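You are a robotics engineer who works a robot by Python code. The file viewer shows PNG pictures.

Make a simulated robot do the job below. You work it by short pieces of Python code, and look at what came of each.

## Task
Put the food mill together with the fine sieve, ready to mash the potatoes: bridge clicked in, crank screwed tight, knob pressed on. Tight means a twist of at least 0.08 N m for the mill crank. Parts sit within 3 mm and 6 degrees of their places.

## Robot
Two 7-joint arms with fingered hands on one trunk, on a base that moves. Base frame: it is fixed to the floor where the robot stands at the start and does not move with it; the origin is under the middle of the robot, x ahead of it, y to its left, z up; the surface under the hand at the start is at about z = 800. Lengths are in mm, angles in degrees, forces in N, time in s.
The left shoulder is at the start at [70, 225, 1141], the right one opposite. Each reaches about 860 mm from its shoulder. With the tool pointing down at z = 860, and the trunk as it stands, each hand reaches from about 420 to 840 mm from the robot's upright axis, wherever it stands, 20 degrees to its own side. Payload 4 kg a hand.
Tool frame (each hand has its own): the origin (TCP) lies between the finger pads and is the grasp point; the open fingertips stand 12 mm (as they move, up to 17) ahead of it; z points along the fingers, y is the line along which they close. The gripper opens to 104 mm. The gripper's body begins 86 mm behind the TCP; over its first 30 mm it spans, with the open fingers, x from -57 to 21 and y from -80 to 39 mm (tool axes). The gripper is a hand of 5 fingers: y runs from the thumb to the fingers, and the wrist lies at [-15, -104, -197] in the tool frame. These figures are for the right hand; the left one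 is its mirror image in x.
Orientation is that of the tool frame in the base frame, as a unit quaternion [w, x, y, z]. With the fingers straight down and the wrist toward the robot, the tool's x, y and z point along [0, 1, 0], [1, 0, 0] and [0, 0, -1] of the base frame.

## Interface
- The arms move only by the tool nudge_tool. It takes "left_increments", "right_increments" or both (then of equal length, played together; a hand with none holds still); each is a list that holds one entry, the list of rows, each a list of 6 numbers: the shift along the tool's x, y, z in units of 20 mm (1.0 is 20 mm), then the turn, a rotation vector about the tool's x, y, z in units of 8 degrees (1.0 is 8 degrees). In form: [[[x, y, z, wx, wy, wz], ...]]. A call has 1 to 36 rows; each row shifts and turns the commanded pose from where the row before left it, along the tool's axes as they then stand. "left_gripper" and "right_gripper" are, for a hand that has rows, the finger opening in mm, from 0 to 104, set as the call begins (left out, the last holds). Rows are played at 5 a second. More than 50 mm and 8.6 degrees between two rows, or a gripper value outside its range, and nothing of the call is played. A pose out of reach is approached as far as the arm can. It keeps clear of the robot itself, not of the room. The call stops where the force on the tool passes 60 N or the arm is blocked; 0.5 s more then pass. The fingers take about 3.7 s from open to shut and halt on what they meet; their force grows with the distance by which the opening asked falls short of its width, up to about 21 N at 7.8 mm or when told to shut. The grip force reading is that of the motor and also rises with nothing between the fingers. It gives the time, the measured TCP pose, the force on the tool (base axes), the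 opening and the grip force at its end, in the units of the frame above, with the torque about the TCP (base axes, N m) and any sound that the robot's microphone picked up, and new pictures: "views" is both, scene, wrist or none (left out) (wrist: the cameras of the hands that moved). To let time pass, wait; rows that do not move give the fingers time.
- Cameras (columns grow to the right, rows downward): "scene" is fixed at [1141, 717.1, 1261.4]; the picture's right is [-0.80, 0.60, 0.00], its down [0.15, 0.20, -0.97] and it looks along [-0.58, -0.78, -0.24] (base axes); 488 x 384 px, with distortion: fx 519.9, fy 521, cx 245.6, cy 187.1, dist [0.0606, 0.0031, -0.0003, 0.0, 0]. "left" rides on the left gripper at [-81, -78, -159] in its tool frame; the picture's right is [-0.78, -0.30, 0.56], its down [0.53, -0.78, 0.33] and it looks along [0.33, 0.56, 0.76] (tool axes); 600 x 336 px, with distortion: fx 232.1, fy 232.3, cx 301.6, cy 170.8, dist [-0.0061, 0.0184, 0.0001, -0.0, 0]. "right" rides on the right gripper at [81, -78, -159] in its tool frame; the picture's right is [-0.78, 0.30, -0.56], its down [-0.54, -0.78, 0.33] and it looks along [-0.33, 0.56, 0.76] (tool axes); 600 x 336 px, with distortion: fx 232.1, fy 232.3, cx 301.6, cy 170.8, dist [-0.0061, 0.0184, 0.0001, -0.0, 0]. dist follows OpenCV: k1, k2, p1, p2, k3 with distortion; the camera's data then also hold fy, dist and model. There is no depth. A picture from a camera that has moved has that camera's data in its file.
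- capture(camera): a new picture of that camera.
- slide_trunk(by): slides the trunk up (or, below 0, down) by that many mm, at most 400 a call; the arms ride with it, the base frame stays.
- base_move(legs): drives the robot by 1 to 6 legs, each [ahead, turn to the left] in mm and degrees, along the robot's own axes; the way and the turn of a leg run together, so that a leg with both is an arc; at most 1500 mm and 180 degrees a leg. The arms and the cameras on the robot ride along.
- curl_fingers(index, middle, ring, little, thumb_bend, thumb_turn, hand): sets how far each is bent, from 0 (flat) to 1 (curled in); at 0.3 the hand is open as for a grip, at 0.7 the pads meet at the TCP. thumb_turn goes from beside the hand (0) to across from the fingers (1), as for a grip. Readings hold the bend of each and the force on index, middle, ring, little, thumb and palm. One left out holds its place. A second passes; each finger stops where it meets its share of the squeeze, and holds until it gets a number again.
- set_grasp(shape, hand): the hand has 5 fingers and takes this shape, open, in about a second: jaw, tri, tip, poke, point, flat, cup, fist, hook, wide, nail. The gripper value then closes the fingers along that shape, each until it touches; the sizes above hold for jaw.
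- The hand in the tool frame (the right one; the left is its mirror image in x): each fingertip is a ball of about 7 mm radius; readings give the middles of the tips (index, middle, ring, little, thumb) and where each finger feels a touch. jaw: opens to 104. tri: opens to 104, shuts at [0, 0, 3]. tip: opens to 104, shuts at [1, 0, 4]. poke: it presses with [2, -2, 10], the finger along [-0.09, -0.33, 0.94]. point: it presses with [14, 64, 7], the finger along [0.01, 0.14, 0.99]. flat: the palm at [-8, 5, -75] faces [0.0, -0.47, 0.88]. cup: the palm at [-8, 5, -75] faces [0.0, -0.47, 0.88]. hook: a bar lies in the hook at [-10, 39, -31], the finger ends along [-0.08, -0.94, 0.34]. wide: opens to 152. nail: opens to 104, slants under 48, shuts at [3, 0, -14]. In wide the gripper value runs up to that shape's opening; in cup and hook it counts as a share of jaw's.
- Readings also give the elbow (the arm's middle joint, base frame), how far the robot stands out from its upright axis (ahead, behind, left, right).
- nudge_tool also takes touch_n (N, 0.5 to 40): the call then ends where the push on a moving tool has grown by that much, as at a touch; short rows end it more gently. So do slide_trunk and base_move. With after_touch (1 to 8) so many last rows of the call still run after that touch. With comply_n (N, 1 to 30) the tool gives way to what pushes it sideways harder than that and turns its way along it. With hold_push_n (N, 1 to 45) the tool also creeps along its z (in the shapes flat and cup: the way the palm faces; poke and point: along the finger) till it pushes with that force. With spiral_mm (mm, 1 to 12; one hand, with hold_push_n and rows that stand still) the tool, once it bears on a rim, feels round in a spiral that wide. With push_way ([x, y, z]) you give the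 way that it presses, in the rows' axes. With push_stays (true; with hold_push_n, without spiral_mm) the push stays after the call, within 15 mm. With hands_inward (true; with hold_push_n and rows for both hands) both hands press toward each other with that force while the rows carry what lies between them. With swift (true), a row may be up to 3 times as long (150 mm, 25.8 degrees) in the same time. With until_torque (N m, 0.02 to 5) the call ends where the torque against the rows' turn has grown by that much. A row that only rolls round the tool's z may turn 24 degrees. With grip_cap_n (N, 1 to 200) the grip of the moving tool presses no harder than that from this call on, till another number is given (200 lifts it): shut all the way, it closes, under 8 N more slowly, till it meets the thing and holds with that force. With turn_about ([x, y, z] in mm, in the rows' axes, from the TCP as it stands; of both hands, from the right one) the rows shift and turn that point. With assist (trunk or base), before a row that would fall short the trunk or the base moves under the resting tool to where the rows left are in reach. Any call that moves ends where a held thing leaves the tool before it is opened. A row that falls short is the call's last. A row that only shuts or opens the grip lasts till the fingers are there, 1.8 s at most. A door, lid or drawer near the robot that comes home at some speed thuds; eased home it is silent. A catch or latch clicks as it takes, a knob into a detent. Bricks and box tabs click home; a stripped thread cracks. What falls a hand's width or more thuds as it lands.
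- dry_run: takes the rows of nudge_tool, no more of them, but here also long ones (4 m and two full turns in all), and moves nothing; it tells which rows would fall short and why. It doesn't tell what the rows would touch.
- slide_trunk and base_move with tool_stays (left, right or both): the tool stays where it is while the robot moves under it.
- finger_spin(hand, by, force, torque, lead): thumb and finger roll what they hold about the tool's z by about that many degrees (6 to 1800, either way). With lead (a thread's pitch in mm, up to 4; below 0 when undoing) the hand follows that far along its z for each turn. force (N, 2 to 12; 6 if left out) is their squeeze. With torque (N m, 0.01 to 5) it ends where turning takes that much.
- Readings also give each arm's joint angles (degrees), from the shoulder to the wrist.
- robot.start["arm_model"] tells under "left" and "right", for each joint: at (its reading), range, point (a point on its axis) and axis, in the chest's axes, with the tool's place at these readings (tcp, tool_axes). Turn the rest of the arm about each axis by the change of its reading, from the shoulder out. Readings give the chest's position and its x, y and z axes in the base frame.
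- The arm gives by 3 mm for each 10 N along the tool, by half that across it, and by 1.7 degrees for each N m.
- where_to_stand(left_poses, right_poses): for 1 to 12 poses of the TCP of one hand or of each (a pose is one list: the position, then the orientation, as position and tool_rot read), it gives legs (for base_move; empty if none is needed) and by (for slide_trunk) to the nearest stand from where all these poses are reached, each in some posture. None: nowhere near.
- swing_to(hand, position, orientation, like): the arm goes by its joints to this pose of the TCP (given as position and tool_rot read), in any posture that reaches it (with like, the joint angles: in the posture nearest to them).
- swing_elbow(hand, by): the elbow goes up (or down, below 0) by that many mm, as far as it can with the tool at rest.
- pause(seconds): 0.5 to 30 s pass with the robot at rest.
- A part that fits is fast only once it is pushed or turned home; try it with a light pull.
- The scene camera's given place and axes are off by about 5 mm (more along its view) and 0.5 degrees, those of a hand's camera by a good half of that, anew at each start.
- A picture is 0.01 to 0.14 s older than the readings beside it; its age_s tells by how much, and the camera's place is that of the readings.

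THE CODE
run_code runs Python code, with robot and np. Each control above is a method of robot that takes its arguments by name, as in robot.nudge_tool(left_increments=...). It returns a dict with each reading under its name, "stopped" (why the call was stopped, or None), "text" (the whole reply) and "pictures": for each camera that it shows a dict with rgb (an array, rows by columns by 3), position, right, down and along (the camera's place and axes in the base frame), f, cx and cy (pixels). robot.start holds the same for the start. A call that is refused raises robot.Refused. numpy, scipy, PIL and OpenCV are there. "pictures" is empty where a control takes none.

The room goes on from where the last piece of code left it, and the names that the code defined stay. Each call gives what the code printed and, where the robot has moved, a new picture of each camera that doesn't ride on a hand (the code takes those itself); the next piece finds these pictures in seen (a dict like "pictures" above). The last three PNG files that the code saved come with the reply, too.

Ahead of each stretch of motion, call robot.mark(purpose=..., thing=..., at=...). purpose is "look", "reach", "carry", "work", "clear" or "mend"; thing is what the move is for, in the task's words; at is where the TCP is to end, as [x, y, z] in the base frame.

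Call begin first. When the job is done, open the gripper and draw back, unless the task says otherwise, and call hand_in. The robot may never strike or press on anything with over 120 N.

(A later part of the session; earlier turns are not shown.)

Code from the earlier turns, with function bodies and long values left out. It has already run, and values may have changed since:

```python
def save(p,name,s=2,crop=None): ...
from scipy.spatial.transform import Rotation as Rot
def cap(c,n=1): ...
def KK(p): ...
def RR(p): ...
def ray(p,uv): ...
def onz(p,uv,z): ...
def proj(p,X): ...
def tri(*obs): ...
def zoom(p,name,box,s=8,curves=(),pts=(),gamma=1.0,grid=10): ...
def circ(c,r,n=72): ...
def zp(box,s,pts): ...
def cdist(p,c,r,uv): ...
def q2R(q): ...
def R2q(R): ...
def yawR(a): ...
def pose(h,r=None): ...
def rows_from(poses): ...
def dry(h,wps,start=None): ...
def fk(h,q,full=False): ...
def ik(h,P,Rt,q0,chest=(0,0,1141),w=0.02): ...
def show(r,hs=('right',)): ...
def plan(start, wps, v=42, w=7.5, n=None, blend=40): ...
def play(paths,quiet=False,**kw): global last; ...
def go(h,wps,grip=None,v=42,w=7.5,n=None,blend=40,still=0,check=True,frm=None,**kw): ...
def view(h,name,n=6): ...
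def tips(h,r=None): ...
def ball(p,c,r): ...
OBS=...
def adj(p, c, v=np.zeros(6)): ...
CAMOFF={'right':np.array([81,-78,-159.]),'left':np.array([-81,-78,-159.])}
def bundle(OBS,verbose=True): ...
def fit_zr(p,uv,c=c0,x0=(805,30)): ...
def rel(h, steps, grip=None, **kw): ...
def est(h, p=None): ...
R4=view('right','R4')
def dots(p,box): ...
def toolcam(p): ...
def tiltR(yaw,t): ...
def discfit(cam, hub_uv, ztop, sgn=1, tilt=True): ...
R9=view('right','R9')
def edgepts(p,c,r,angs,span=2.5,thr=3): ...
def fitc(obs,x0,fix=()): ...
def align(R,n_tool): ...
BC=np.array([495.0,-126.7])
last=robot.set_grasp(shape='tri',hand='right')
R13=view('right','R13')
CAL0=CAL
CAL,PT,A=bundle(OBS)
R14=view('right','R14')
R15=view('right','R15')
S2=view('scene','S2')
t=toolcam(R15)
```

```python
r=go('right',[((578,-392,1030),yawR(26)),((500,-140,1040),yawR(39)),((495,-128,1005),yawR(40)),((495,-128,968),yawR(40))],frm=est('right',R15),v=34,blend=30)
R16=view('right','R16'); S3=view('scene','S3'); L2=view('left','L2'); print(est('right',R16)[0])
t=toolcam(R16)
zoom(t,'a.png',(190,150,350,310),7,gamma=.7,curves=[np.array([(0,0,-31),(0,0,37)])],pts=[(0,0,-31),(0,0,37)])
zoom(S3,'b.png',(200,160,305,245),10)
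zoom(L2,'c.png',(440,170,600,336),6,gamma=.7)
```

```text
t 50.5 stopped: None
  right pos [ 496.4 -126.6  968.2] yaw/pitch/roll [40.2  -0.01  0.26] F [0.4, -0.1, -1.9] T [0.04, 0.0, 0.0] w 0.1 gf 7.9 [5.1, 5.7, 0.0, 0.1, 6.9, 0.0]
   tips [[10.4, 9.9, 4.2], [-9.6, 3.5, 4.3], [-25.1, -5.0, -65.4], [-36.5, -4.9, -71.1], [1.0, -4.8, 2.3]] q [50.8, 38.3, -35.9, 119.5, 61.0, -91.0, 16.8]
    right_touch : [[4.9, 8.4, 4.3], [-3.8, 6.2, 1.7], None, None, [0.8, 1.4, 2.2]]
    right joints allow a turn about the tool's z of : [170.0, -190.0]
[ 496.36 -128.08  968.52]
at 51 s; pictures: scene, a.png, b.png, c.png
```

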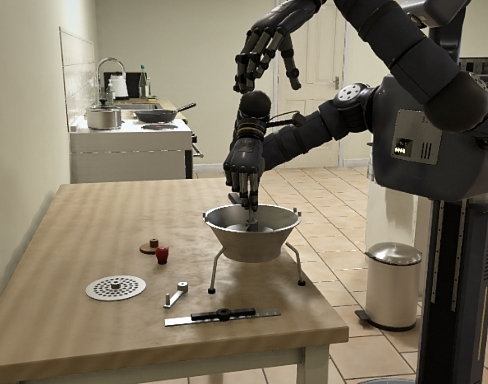

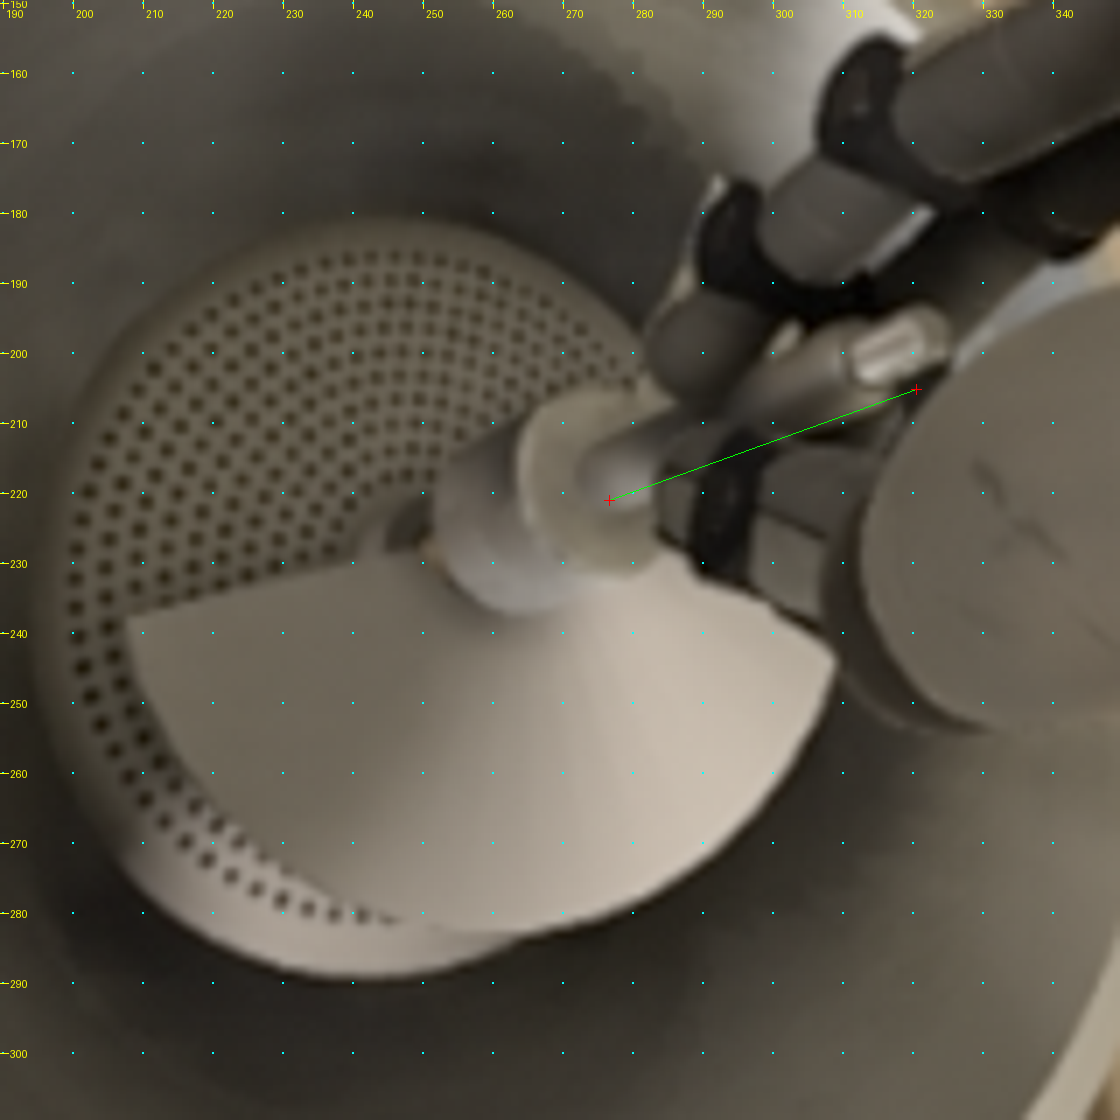

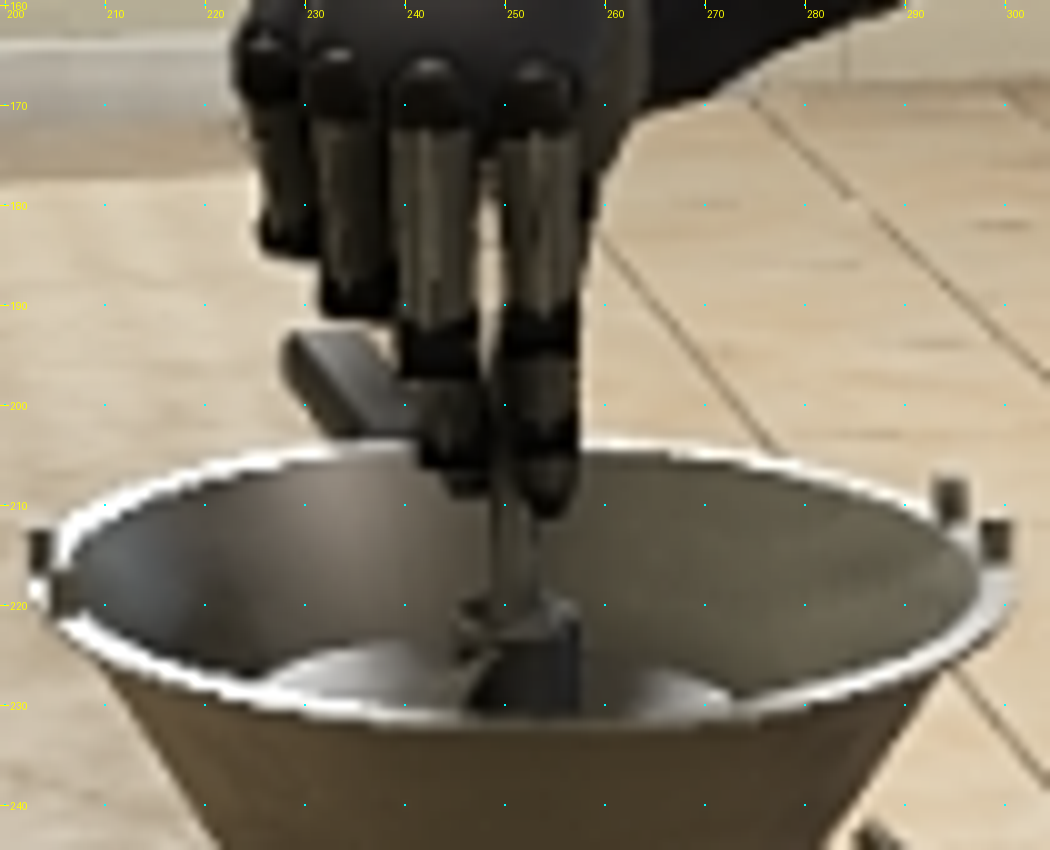

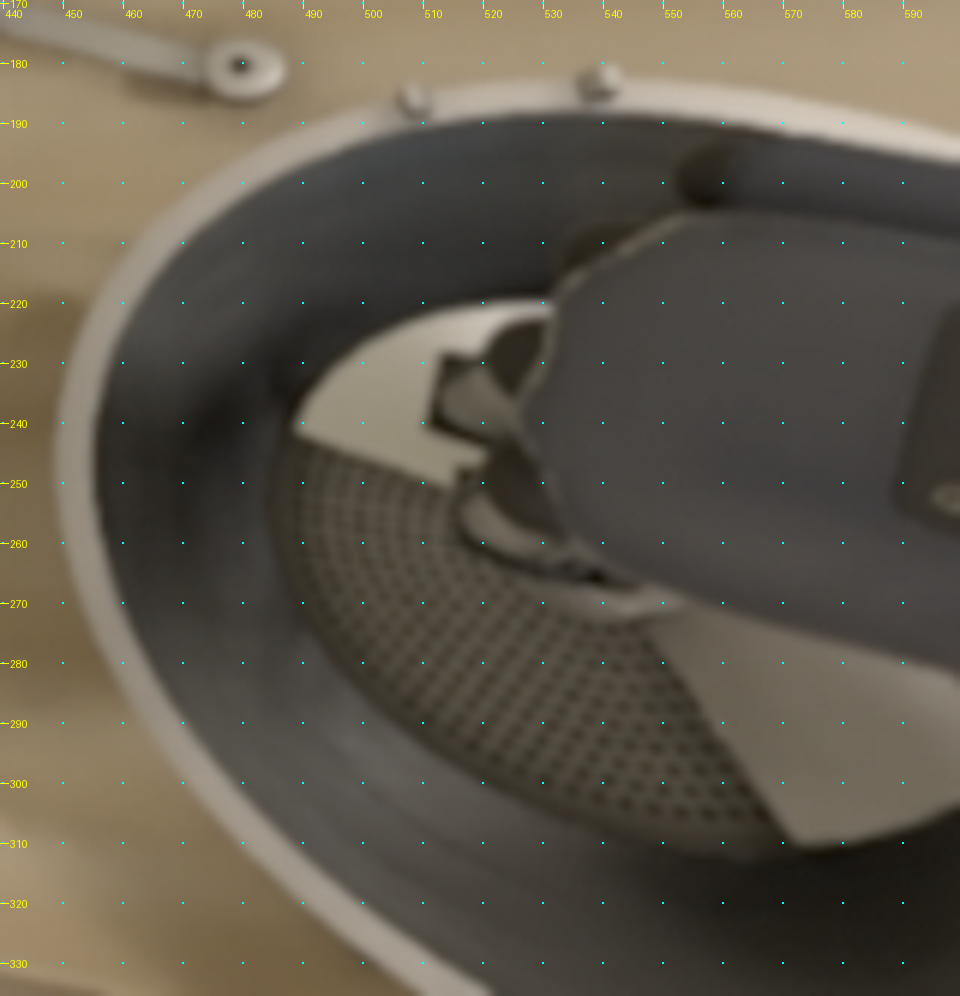

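```python
t=toolcam(R16); b=(190,150)
top=onz(t,(321.5,197.9),-31)
hub=fitc([(t,zp(b,7,[(517,470),(530,420),(590,388),(545,535),(610,575),(650,565),(630,392)]))],[0,0,37,13],fix=(2,))
hb=fitc([(t,zp(b,7,[(432,505),(440,555),(480,600),(525,613),(445,465)]))],[0,0,62,13],fix=(2,3))
print(top,hub,hb)
t14=toolcam(R14)
print('before',fitc([(t14,zp((220,150),7,[(243,535),(255,585),(290,622),(335,636),(255,495)]))],[0,0,62,13],fix=(2,3)))
d=discfit(t,(249.5,226),91,tilt=False);print(d)
P,R=est('right',R16); print(P+R.apply(d[0][:3]),R.inv().apply([0,0,-1]))
s=adj(S3,CAL['scene']); print(proj(s,[P+R.apply(hub[0][:3]),P+R.apply([1,4.5,15]),[*BC,939]]))
P15,R15r=est('right',R15)
ax=(hub[0][:3]-top)/68; tip=top+ax*104; print('tip',tip,proj(s,[P15+R15r.apply(tip),P15+R15r.apply(hub[0][:3]),[584.8,-414,825]]))
zoom(t,'a.png',(235,180,335,255),12,gamma=.7,curves=[circ(top,3),circ(hub[0][:3],13),circ(top+ax*94,13),circ(top+ax*12,5)])
```

```text
[  0.79   5.78 -31.  ] (array([ 1.86,  2.44, 37.  , 13.05]), 7, 0.22) (array([ 2.94,  0.39, 62.  , 13.  ]), 5, 0.13)
before (array([-1.63, -1.19, 62.  , 13.  ]), 5, 0.15)
(array([ 7.1 , -1.56, 97.5 ,  0.  ,  0.  ]), 105, 256)
[ 490.31 -123.33  871.06] [-0. -0.  1.]
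[[250.9  220.16]
 [250.33 210.48]
 [251.15 216.46]]
tip [ 2.43  0.67 73.  ] [[201.25 231.84]
 [200.48 217.01]
 [153.07 239.13]]
at 51 s; pictures: a.png
```

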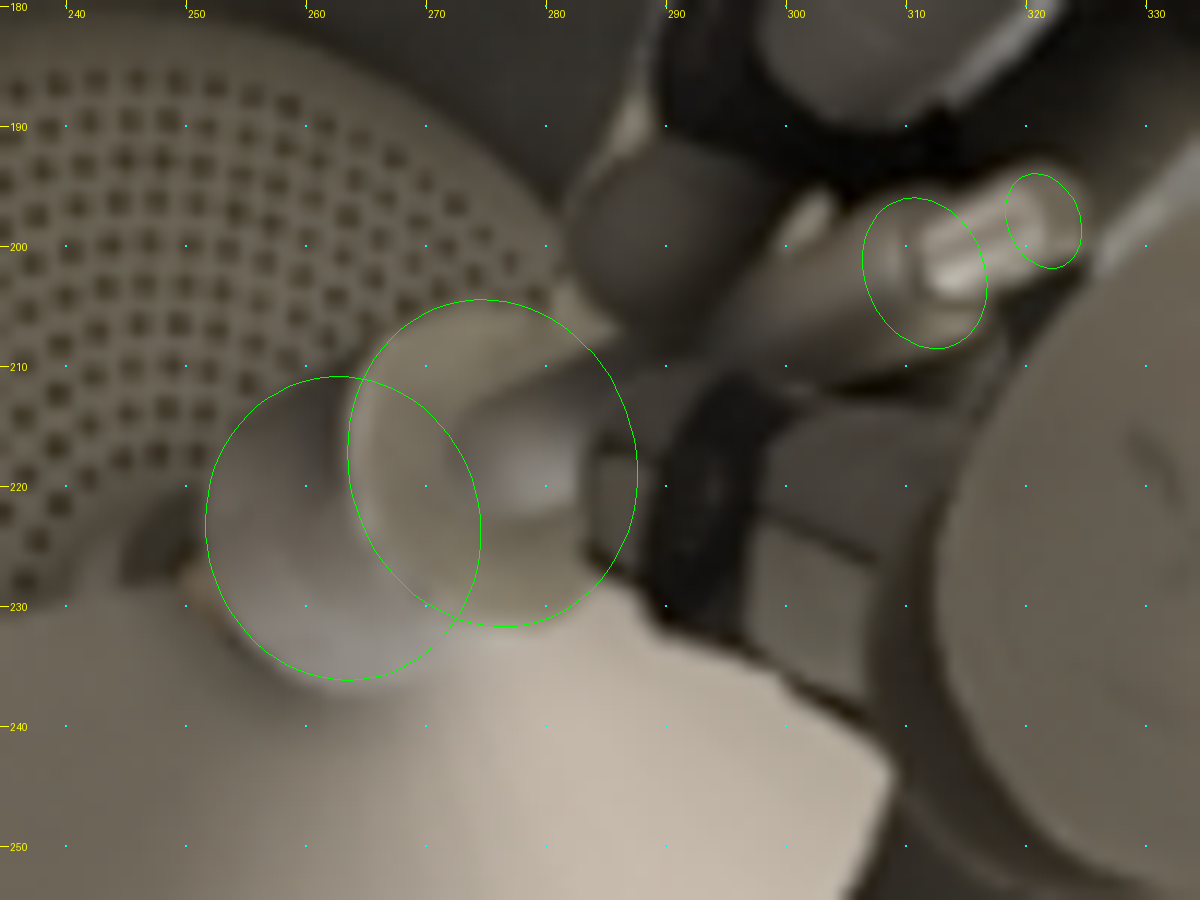

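```python
def est(h,p=None):
    p=p or robot.capture(camera=h)['pictures'][h]; P,R=p.get('tcp') or pose(h)
    return (P+np.array(p['position'])-R.apply(CAMOFF[h]))/2,R
P,R=est('right',R16)
g=R.inv().apply(np.array([*BC,878])-P)
d=discfit(t,proj(t,g)[0],g[2],tilt=False);print(g,d,P+R.apply(d[0][:3]))
P15,R15r=est('right',R15)
top=np.array([-0.1,6.7,-29.5]); tip=np.array([2.3,0.7,74.5])
print(proj(s,[P15+R15r.apply(tip),P15+R15r.apply([1.3,3,38.5]),[584.8,-414,825]]))
```

```text
[ 1.53 -0.16 90.53] (array([  2.04,  -0.5 , 101.04,   0.  ,  -0.  ]), 215, 264) [ 494.38 -126.49  867.49]
[[153.04 225.44]
 [151.64 211.69]
 [153.07 239.13]]
at 51 s; pictures: none, as the robot has not moved
```

```python
BC=np.array([494.6,-126.5])
Rg=align(R,tip-top); Pg=np.array([494.4,-126.5,881])-Rg.apply(tip); print(Pg)
r=go('right',[(Pg,Rg)],frm=(P,R),n=3)
R17=view('right','R17'); P,R=est('right',R17); t=toolcam(R17)
g=R.inv().apply(np.array([*BC,877.6])-P); d=discfit(t,proj(t,g)[0],g[2]);print(g,d,P+R.apply(d[0][:3]),'tip',P+R.apply(tip))
ax=(tip-top)/104
zoom(t,'a.png',(190,170,335,305),8,gamma=.7,curves=[circ(top,3),circ(top+68*ax,13),circ(top+ax*94,13),circ(top+ax*12,5)])
```

```text
[ 490.97 -130.17  955.37]
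t 51.4 stopped: None
  right pos [ 489.6 -129.6  955.7] yaw/pitch/roll [40.35 -3.18 -1.69] F [0.5, 0.1, -2.1] T [0.01, -0.01, 0.0] w 0.1 gf 7.8 [5.1, 5.6, 0.1, 0.0, 7.0, 0.1]
   tips [[10.4, 9.9, 4.2], [-9.6, 3.5, 4.3], [-25.1, -5.0, -65.4], [-36.5, -4.9, -71.1], [1.0, -4.8, 2.3]] q [46.6, 40.6, -35.4, 123.6, 57.4, -86.8, 16.6]
    right_touch : [[5.0, 8.2, 4.2], [-3.0, 6.1, 1.9], None, None, [0.2, 0.0, 3.4]]
    right joints allow a turn about the tool's z of : [130.0, -200.0]
[ 2.18  1.46 78.13] (array([ 3.15,  0.34, 90.95,  2.4 , -2.61]), 211, 270) [ 493.91 -126.31  864.72] tip [ 493.73 -126.95  881.18]
at 51 s; pictures: scene, a.png
```

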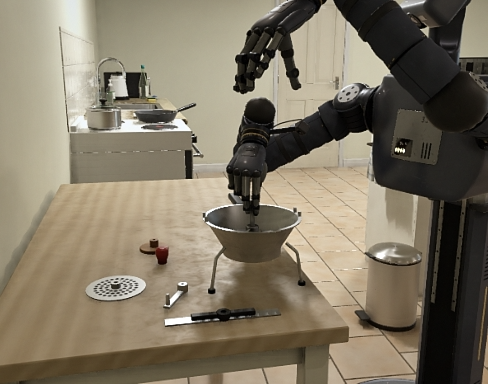

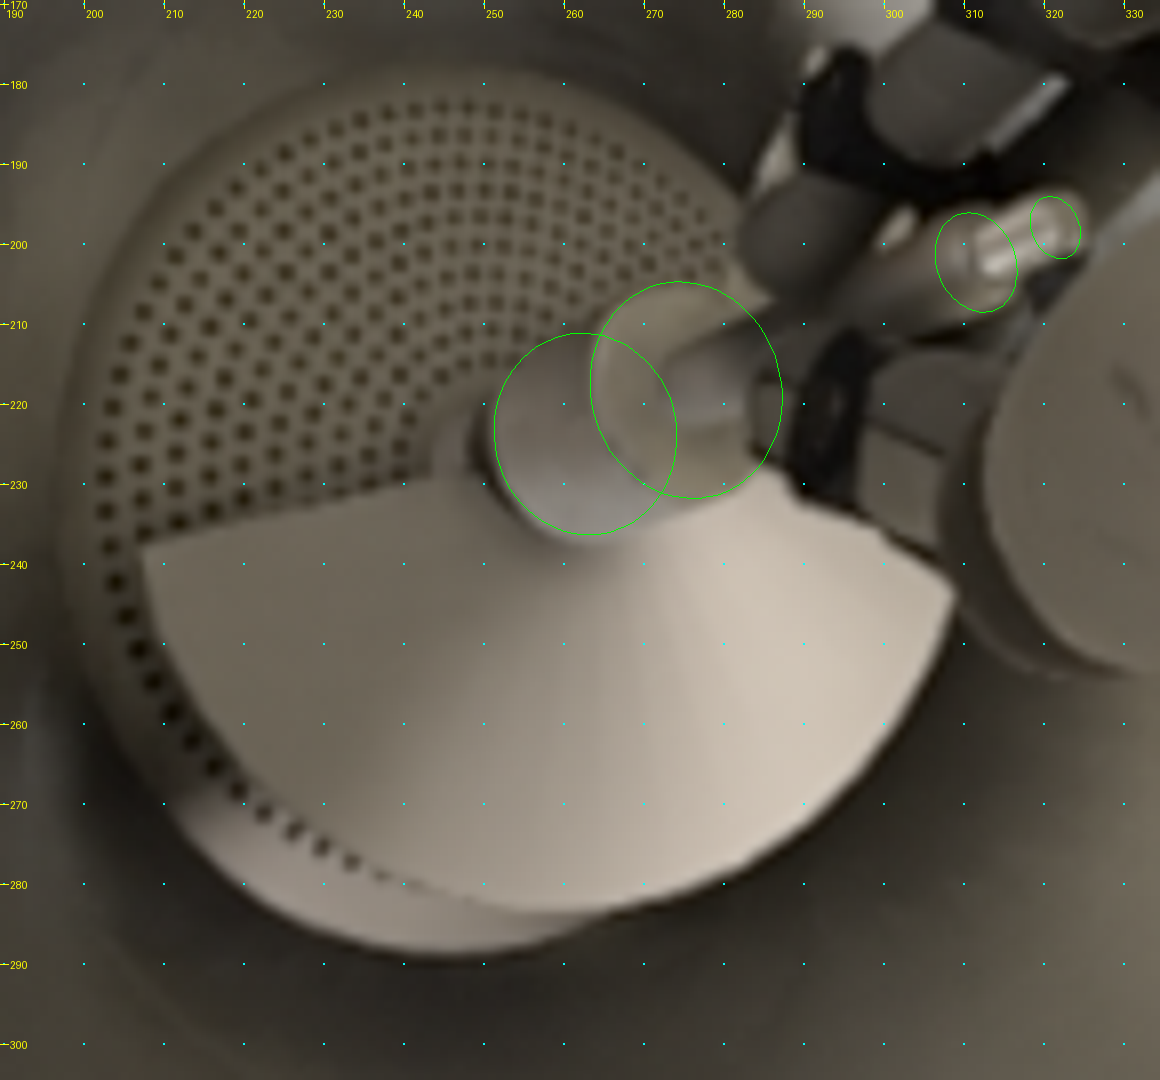

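```python
r=rel('right',[(0.5,0.5,-2)]+[(0,0,-2)]*8,touch_n=3)
R18=view('right','R18'); P,R=est('right',R18); t=toolcam(R18)
g=R.inv().apply(np.array([*BC,877.6])-P); d=discfit(t,proj(t,g)[0],g[2]);print(P,g,d,P+R.apply(d[0][:3]),'tip',P+R.apply(tip))
zoom(t,'a.png',(190,170,335,305),8,gamma=.7,curves=[circ(top,3),circ(top+68*ax,13),circ(top+ax*94,13),circ(top+ax*12,5)])
```

```text
t 54.1 stopped: stopped in row 9 (right hand): the force on the tool changed by as much as was asked; the commanded pose now lies on the row's line, as far along as the tool got
  right pos [ 491.3 -130.1  940.3] yaw/pitch/roll [40.24 -3.13 -1.58] F [-0.4, -0.8, -1.0] T [0.02, 0.03, 0.0] w 0.1 gf 8.0 [5.2, 5.7, 0.0, 0.0, 7.3, 0.0]
   tips [[10.4, 9.9, 4.2], [-9.6, 3.5, 4.3], [-25.1, -5.0, -65.4], [-36.5, -4.9, -71.1], [1.0, -4.8, 2.3]] q [44.4, 41.0, -36.0, 123.4, 55.9, -84.7, 16.0]
    right_touch : [[5.3, 7.8, 4.5], [-3.6, 5.3, 2.2], None, None, [0.9, 1.0, 3.0]]
    right joints allow a turn about the tool's z of : [130.0, -200.0]
    stopped in row 9 (right hand) : the force on the tool changed by as much as was asked; the commanded pose now lies on the row's line, as far along as the tool got
[ 491.46 -130.95  940.54] [ 3.11  1.82 63.08] (array([ 2.61,  1.07, 73.43,  1.96, -2.9 ]), 206, 279) [ 494.96 -127.22  867.24] tip [ 494.94 -127.68  866.16]
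at 54 s; pictures: scene, a.png
```

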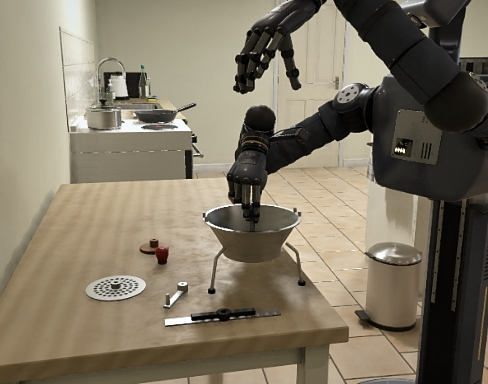

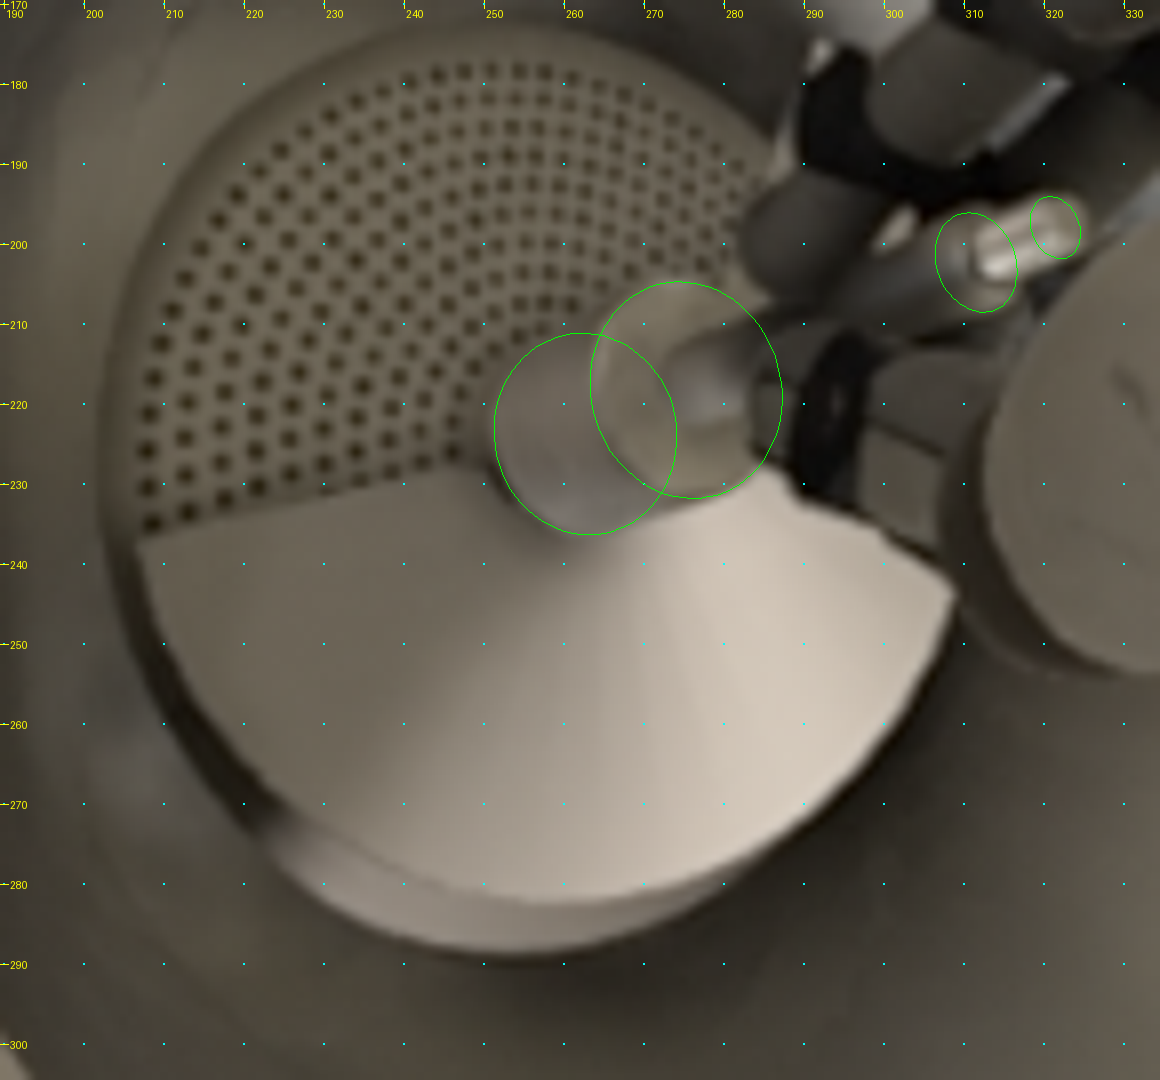

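```python
def leanR(yaw,l,t=0): return yawR(yaw)*Rot.from_euler('y',l,degrees=True)*Rot.from_euler('x',-t,degrees=True)  # l>0: wrist goes toward tool -x
ql=np.array(last['left_joint angles']); qr=np.array(last['right_joint angles']); ch=np.array(last['chest position'])
for l in (0,8,12,15,20):
    Rl=leanR(-114.2,l)
    for nm,Pp in (('pick',(647,-12,795)),('place',(494.6,-126.5,932))):
        q,e=ik('left',np.array(Pp,float),Rl,np.array([60,30,-45,60,90,-90,-90.]),ch); pts=fk('left',q,True)[2]+ch
        print(l,nm,np.round(q),round(e,1),'elbow',np.round(pts[3]),'wrist',np.round(pts[5]),'cam',np.round(Pp+Rl.apply(CAMOFF['left'])))
    print(dry('left',[((630,10,1000),leanR(-100,l)),((647,-12,850),Rl),((647,-12,795),Rl),((640,-12,990),Rl),((494.6,-126.5,990),Rl),((494.6,-126.5,932),Rl)])['text'].split('left fingertips')[0])
for y in (85,95,105):
    q,e=ik('right',np.array([650,-157,800.]),yawR(y),np.array([60,30,-45,60,90,-90,-90.]),ch); pts=fk('right',q,True)[2]+ch
    print(y,np.round(q),round(e,1),'elbow',np.round(pts[3]),'wrist',np.round(pts[5]),'cam',np.round([650,-157,800]+yawR(y).apply(CAMOFF['right'])))
    print(dry('right',[((491,-131,1000),yawR(40)),((630,-280,1000),yawR(y-10)),((650,-157,850),yawR(y)),((650,-157,800),yawR(y)),((650,-157,990),yawR(y)),((494.6,-126.5,990),yawR(y+30)),((494.6,-126.5,965),yawR(y+30)),((494.6,-126.5,965),yawR(60)),((494.6,-126.5,965),yawR(-10))])['text'].split('right fingertips')[0])
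zoom(seen['scene'],'a.png',(200,60,400,240),6,gamma=.6)
```

```text
0 pick [  74.  -10.  -57.    8.   90.  -82. -103.] 16.5 elbow [ 383.  154. 1067.] wrist [677.  83. 997.] cam [605.  92. 954.]
0 place [ 76.   3. -70.  70.  98. -79. -52.] 0.0 elbow [ 392.  222. 1069.] wrist [ 551.  -37. 1129.] cam [ 453.  -22. 1091.]
left hand would fall short: row 2, 3, 4 (row 2: the arm is stretched; short by 35.0 mm and 3.0 degrees; another posture of the arm reaches the last pose; with assist the robot looks for a place from which the rows are in reach)

8 pick [  72.   -7.  -57.   14.   91.  -79. -105.] 1.1 elbow [ 383.  170. 1055.] wrist [677.  89. 993.] cam [586. 101. 941.]
8 place [ 73.   6. -68.  78.  91. -75. -51.] 0.0 elbow [ 387.  241. 1053.] wrist [ 526.  -26. 1129.] cam [ 433.  -13. 1078.]
every row is in reach

12 pick [  68.    0.  -59.   30.   91.  -76. -100.] 0.1 elbow [ 380.  209. 1030.] wrist [666.  94. 991.] cam [577. 105. 934.]
12 place [ 71.   7. -66.  83.  87. -74. -50.] 0.0 elbow [ 384.  249. 1044.] wrist [ 513.  -20. 1128.] cam [ 424.   -9. 1071.]
every row is in reach

15 pick [ 66.   3. -58.  37.  90. -74. -98.] 0.0 elbow [ 375.  228. 1018.] wrist [656.  98. 989.] cam [570. 108. 928.]
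15 place [ 70.   8. -66.  85.  84. -73. -50.] 0.0 elbow [ 381.  254. 1036.] wrist [ 504.  -16. 1126.] cam [ 418.   -6. 1065.]
every row is in reach

20 pick [ 62.   7. -57.  46.  88. -70. -97.] 0.0 elbow [ 367.  250. 1000.] wrist [641. 105. 986.] cam [560. 113. 917.]
20 place [ 67.   9. -64.  90.  79. -71. -50.] 0.0 elbow [ 375.  262. 1023.] wrist [ 489.   -9. 1123.] cam [ 408.   -2. 1054.]
every row is in reach

85 [ 63.  22. -53.  46.  90. -77. -73.] 0.0 elbow [ 353. -332. 1012.] wrist [ 656. -262.  997.] cam [ 563. -228.  959.]
every row is in reach

95 [ 67.  17. -56.  35.  93. -83. -87.] 0.0 elbow [ 369. -307. 1029.] wrist [ 674. -260.  997.] cam [ 576. -242.  959.]
every row is in reach

105 [  72.   10.  -56.   17.   92.  -89. -103.] 0.4 elbow [ 385. -263. 1053.] wrist [ 691. -254.  997.] cam [ 592. -253.  959.]
every row is in reach
at 54 s; pictures: scene, a.png
```

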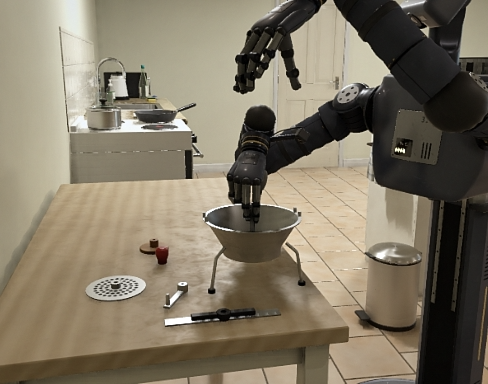

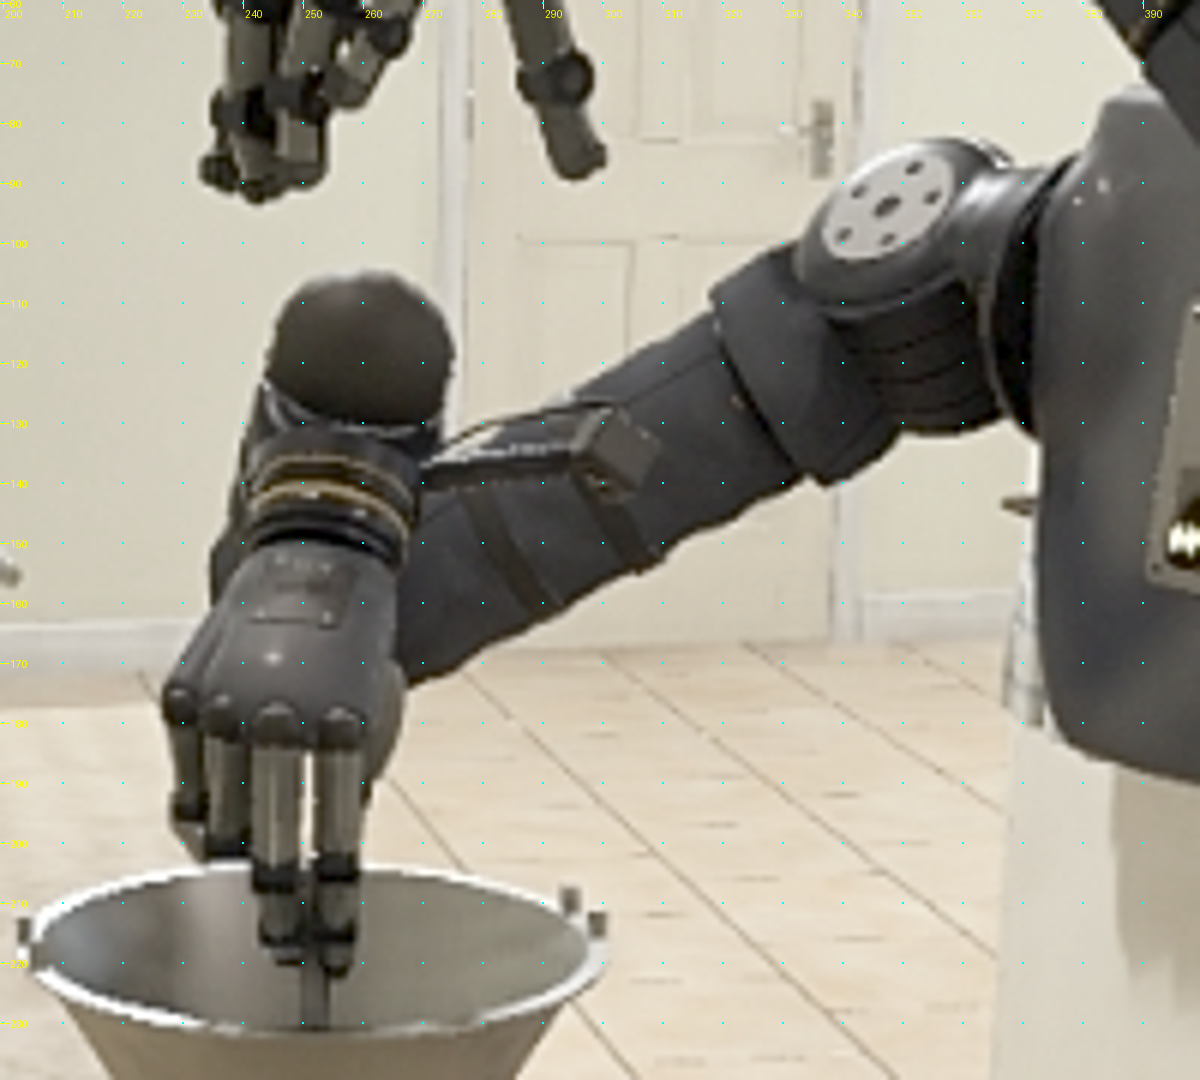

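```python
t9=toolcam(R9)
for uv in ((328.5,208),(321.5,205.5),(338,196)):
    o,d=ray(t9,uv); print([o+d*(x-o[0])/d[0] for x in (0,-2,-4,-9)])
robot.mark(purpose='clear',thing='mill rotor (blade with shaft)',at=[625,-290,1000])
r=rel('right',[(0,0,0)]*2,grip=30)
r=go('right',[((492,-130,1010),yawR(40)),((625,-290,1000),yawR(85))],frm=est('right'),blend=15)
R19=view('right','R19'); S4=view('scene','S4'); L3=view('left','L3'); print(est('right',R19)[0],last['right_elbow'])
cur=[circ([*BC,939],98.7),np.array([(*BC,903.5),(*BC,971.5)]),circ([*BC,903.5],13)]
zoom(adj(R19,CAL['right']),'a.png',(0,0,340,336),4,gamma=.7,curves=cur,grid=20)
zoom(adj(S4,CAL['scene']),'b.png',(200,180,305,245),10,curves=cur)
zoom(adj(L3,CAL['left']),'c.png',(440,170,600,336),6,gamma=.7,curves=cur)
```

```text
[array([  0.  ,  -5.23, -42.15]), array([ -2.  ,  -3.39, -39.19]), array([ -4.  ,  -1.55, -36.22]), array([ -9.  ,   3.05, -28.81])]
[array([  0.  ,  -0.79, -32.66]), array([ -2.  ,   1.16, -29.46]), array([ -4.  ,   3.12, -26.26]), array([ -9.  ,   7.99, -18.25])]
[array([  0.  ,   2.34, -49.47]), array([ -2.  ,   4.37, -46.69]), array([ -4.  ,   6.4 , -43.91]), array([ -9.  ,  11.47, -36.95])]
t 55.2 stopped: None
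  right pos [ 491.5 -130.2  940.1] yaw/pitch/roll [40.35 -3.24 -1.53] F [0.6, -0.4, -0.6] T [0.01, 0.0, 0.03] w 29.9 gf 0.1 [0.0, 0.1, 0.0, 0.1, 0.0, 0.0]
   tips [[9.4, 21.7, 3.2], [-9.1, 21.4, 4.2], [-25.7, -6.7, -56.1], [-35.4, -7.6, -63.0], [0.5, -22.8, 2.4]] q [44.4, 41.0, -36.0, 123.4, 55.8, -84.7, 15.9]
    left_mean force : [0.18, 0.16, -0.08]
    right_mean force : [-0.07, 0.07, 0.05]
    right joints allow a turn about the tool's z of : [130.0, -200.0]
t 57.7 stopped: None
  right pos [ 625.5 -291.2  997.7] yaw/pitch/roll [84.96 -0.33  0.24] F [-0.3, 0.1, 0.2] T [0.01, -0.02, -0.01] w 30.0 gf 0.0 [0.0, 0.0, 0.0, 0.0, 0.0, 0.0]
   tips [[9.4, 21.7, 3.2], [-9.1, 21.4, 4.2], [-25.7, -6.7, -56.1], [-35.4, -7.6, -63.0], [0.5, -22.8, 2.4]] q [73.1, 33.7, -34.3, 53.9, 86.2, -104.9, -68.0]
    right joints allow a turn about the tool's z of : [220.0, -30.0]
[ 625.03 -291.72  998.51] [342.7, -399.5, 1076.1]
at 58 s; pictures: scene, a.png, b.png, c.png
```

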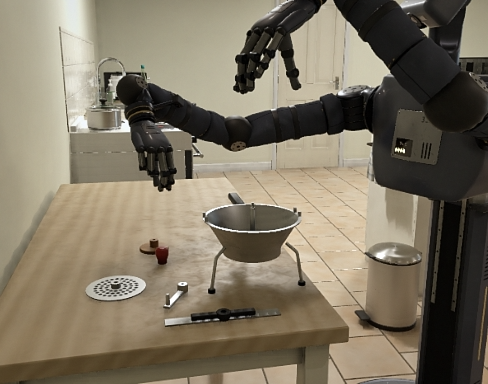

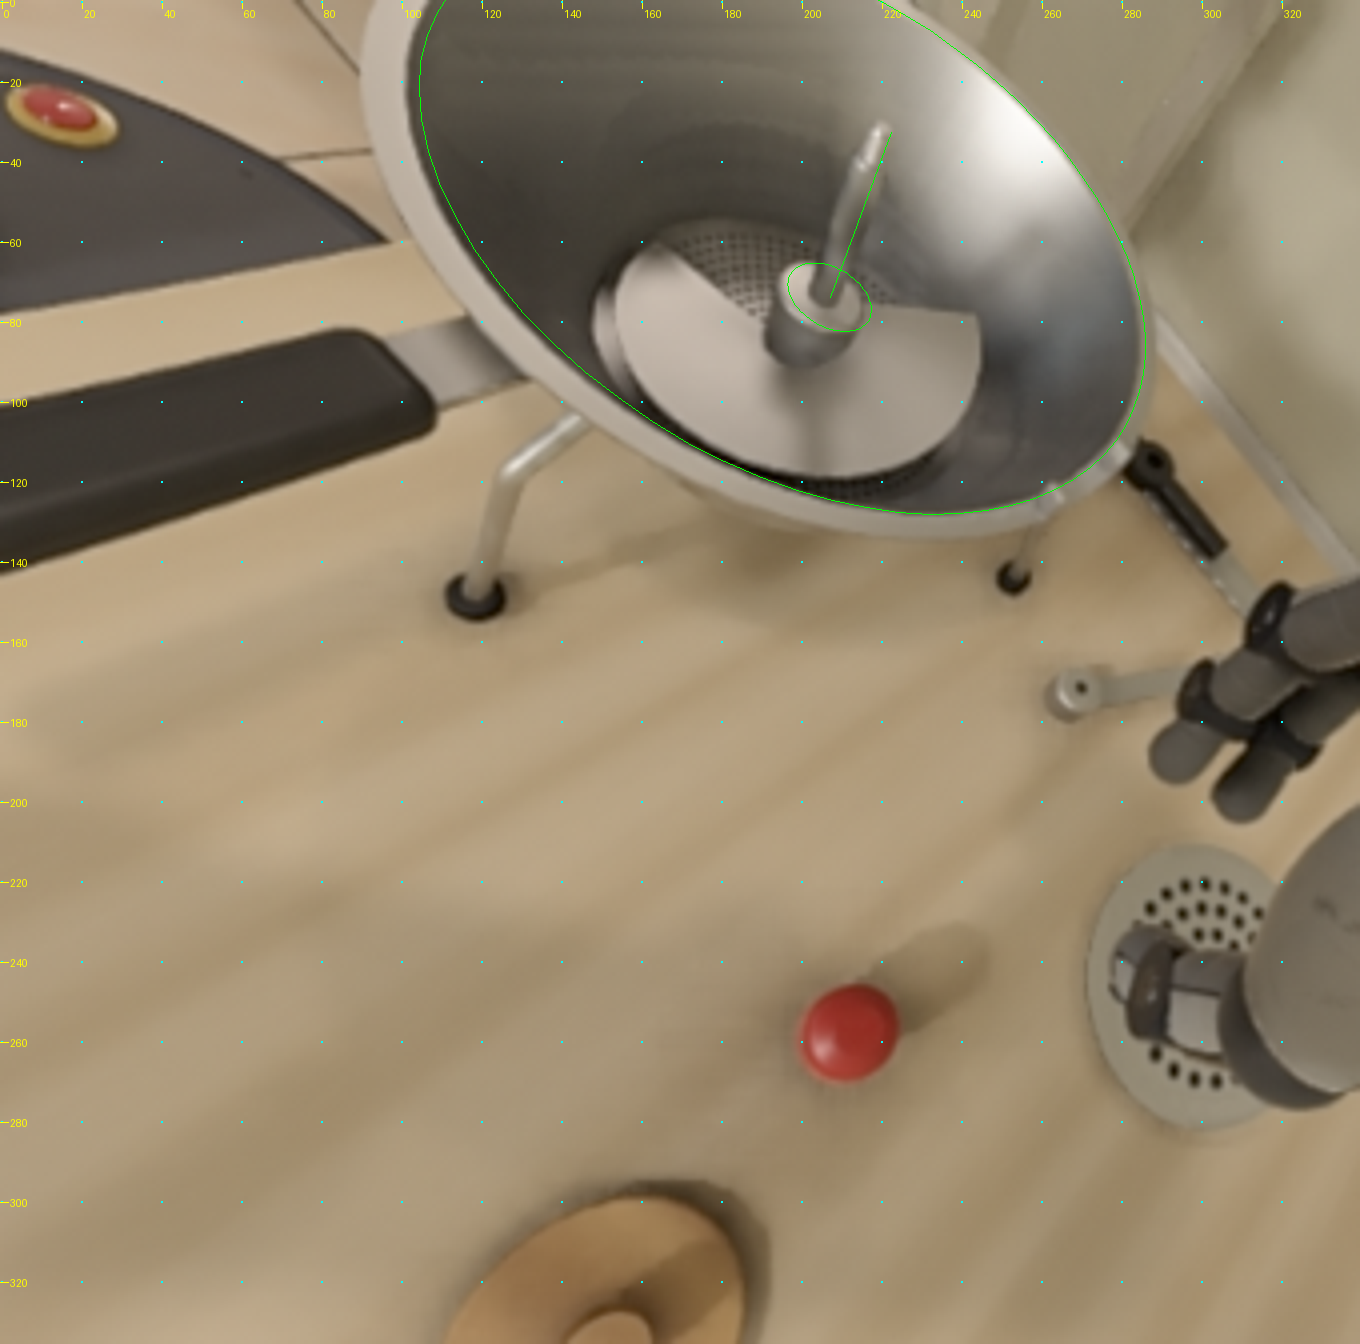

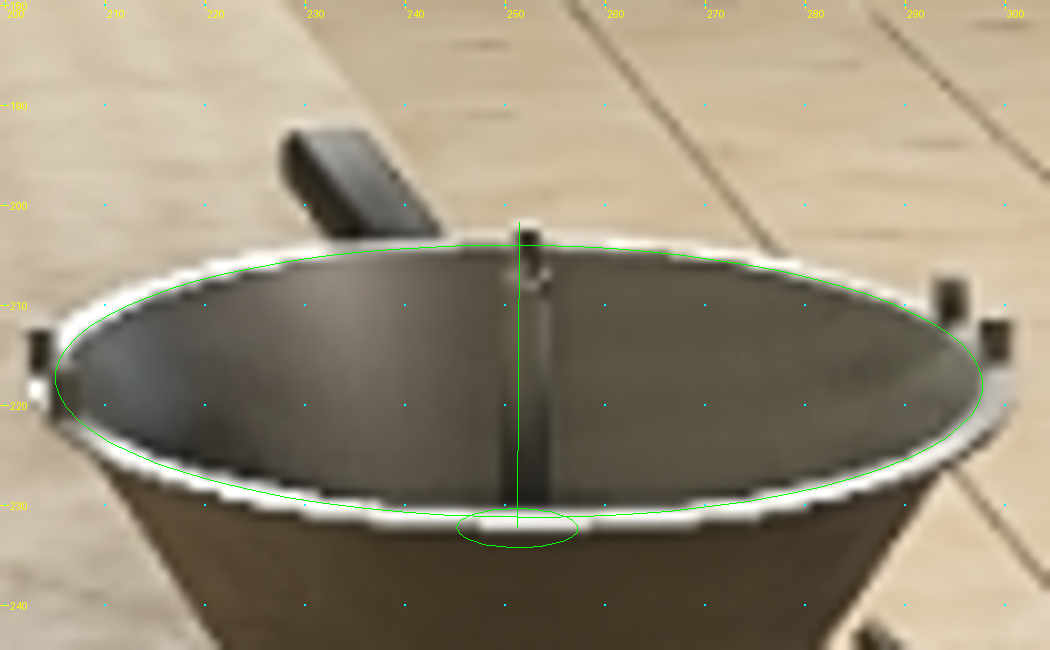

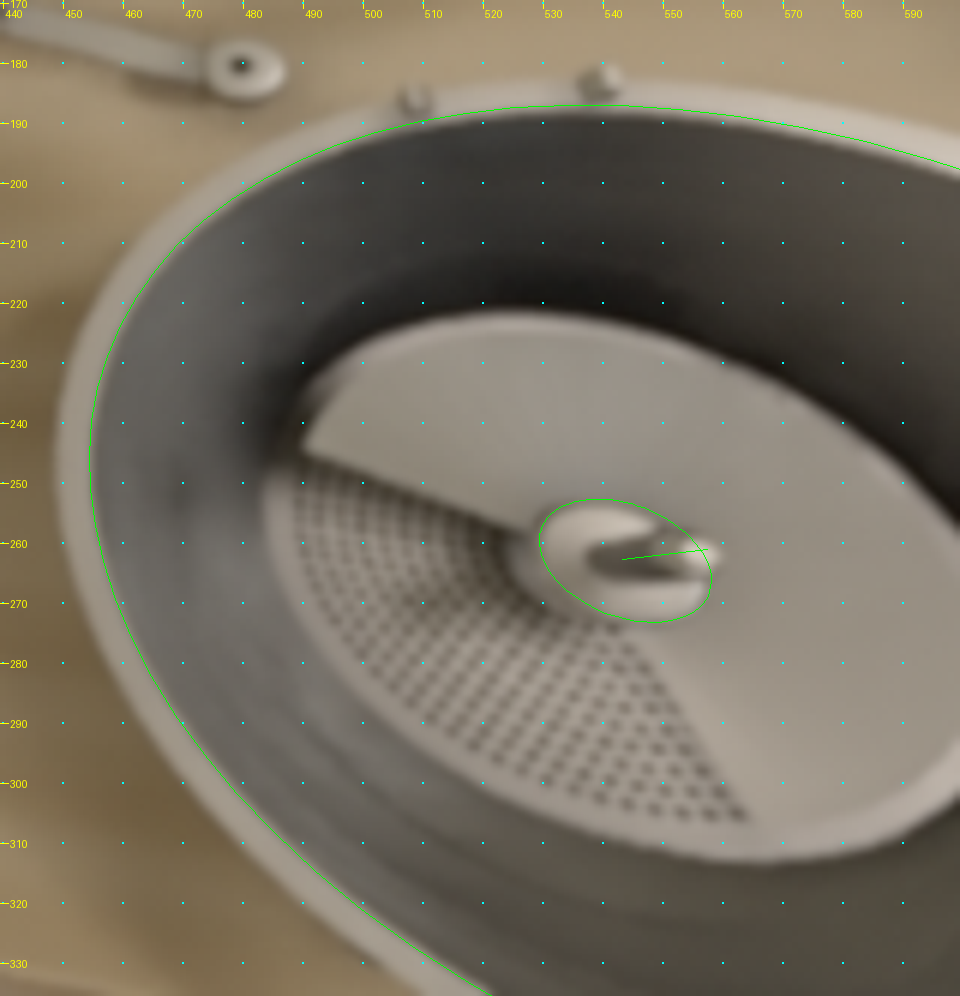

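```python
robot.mark(purpose='reach',thing='bridge',at=[649,-13,794])
last=robot.base_move(legs=[[60,0]]); show(last,('left','right')); print(last['robot x, y, heading'],last['chest position'])
last=robot.set_grasp(shape='nail',hand='left')
RB=leanR(-114.2,-3)
r=go('left',[((649,-8,900),leanR(-110,-3)),((649,-13,830),RB)],frm=est('left'),grip=38,w=8)
L4=view('left','L4'); R20=view('right','R20'); S5=view('scene','S5'); print(est('left',L4)[0],last['left_elbow'])
a=adj(L4,CAL['left'])
zoom(a,'a.png',(150,80,520,336),4,gamma=.7,grid=20,curves=[np.array([PT[k] for k in ('bra','brb','brc','brd','bra')]),circ(PT['brhole'],13.5)])
t=toolcam(L4)
zoom(t,'b.png',(250,165,370,275),10,gamma=.5,curves=[ball(t,np.array(x),7) for x in np.array(last['left_fingertips'])[[0,4]]])
```

```text
t 59.2 stopped: None
  left pos [ 656.4   42.  1220.8] yaw/pitch/roll [0.24 0.4  0.08] F [0.6, -0.5, -0.3] T [0.02, 0.05, 0.0] w 103.6 gf 0.0 [0.0, 0.0, 0.0, 0.1, 0.1, 0.0]
   tips [[-5.7, 57.8, 2.6], [11.2, 58.4, 4.4], [27.7, 59.9, 0.3], [42.5, 56.9, -19.3], [-0.3, -58.3, 2.1]] q [98.1, 7.8, -46.4, 75.8, 48.6, -115.1, 47.1]
  right pos [ 690.1 -290.4  994.1] yaw/pitch/roll [84.96 -0.21  0.47] F [1.2, 0.6, -0.3] T [-0.01, 0.05, 0.02] w 30.0 gf 0.0 [0.0, 0.0, 0.1, 0.0, 0.0, 0.1]
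   tips [[9.4, 21.7, 3.2], [-9.1, 21.4, 4.2], [-25.7, -6.7, -56.1], [-35.4, -7.6, -63.0], [0.5, -22.8, 2.4]] q [73.1, 33.6, -34.3, 53.9, 86.1, -104.9, -67.9]
[59.3, 1.8, 0.1] [63.9, 1.2, 1141.6]
t 64.7 stopped: None
  left pos [649.2 -14.  829.7] yaw/pitch/roll [-113.9     0.03   -3.17] F [-0.6, 0.1, 0.4] T [0.0, -0.02, 0.02] w 38.2 gf 0.0 [0.0, 0.0, 0.0, 0.0, 0.0, 0.1]
   tips [[-1.8, 26.6, -13.7], [8.6, -4.6, -46.3], [24.9, -6.9, -54.9], [37.3, -8.0, -62.1], [-1.9, -27.0, -15.4]] q [67.5, 0.5, -53.8, 39.1, 85.4, -90.9, -81.7]
    left joints allow a turn about the tool's z of : [10.0, -200.0]
[649.92 -13.27 829.81] [438.6, 211.9, 1027.3]
at 65 s; pictures: scene, a.png, b.png
```

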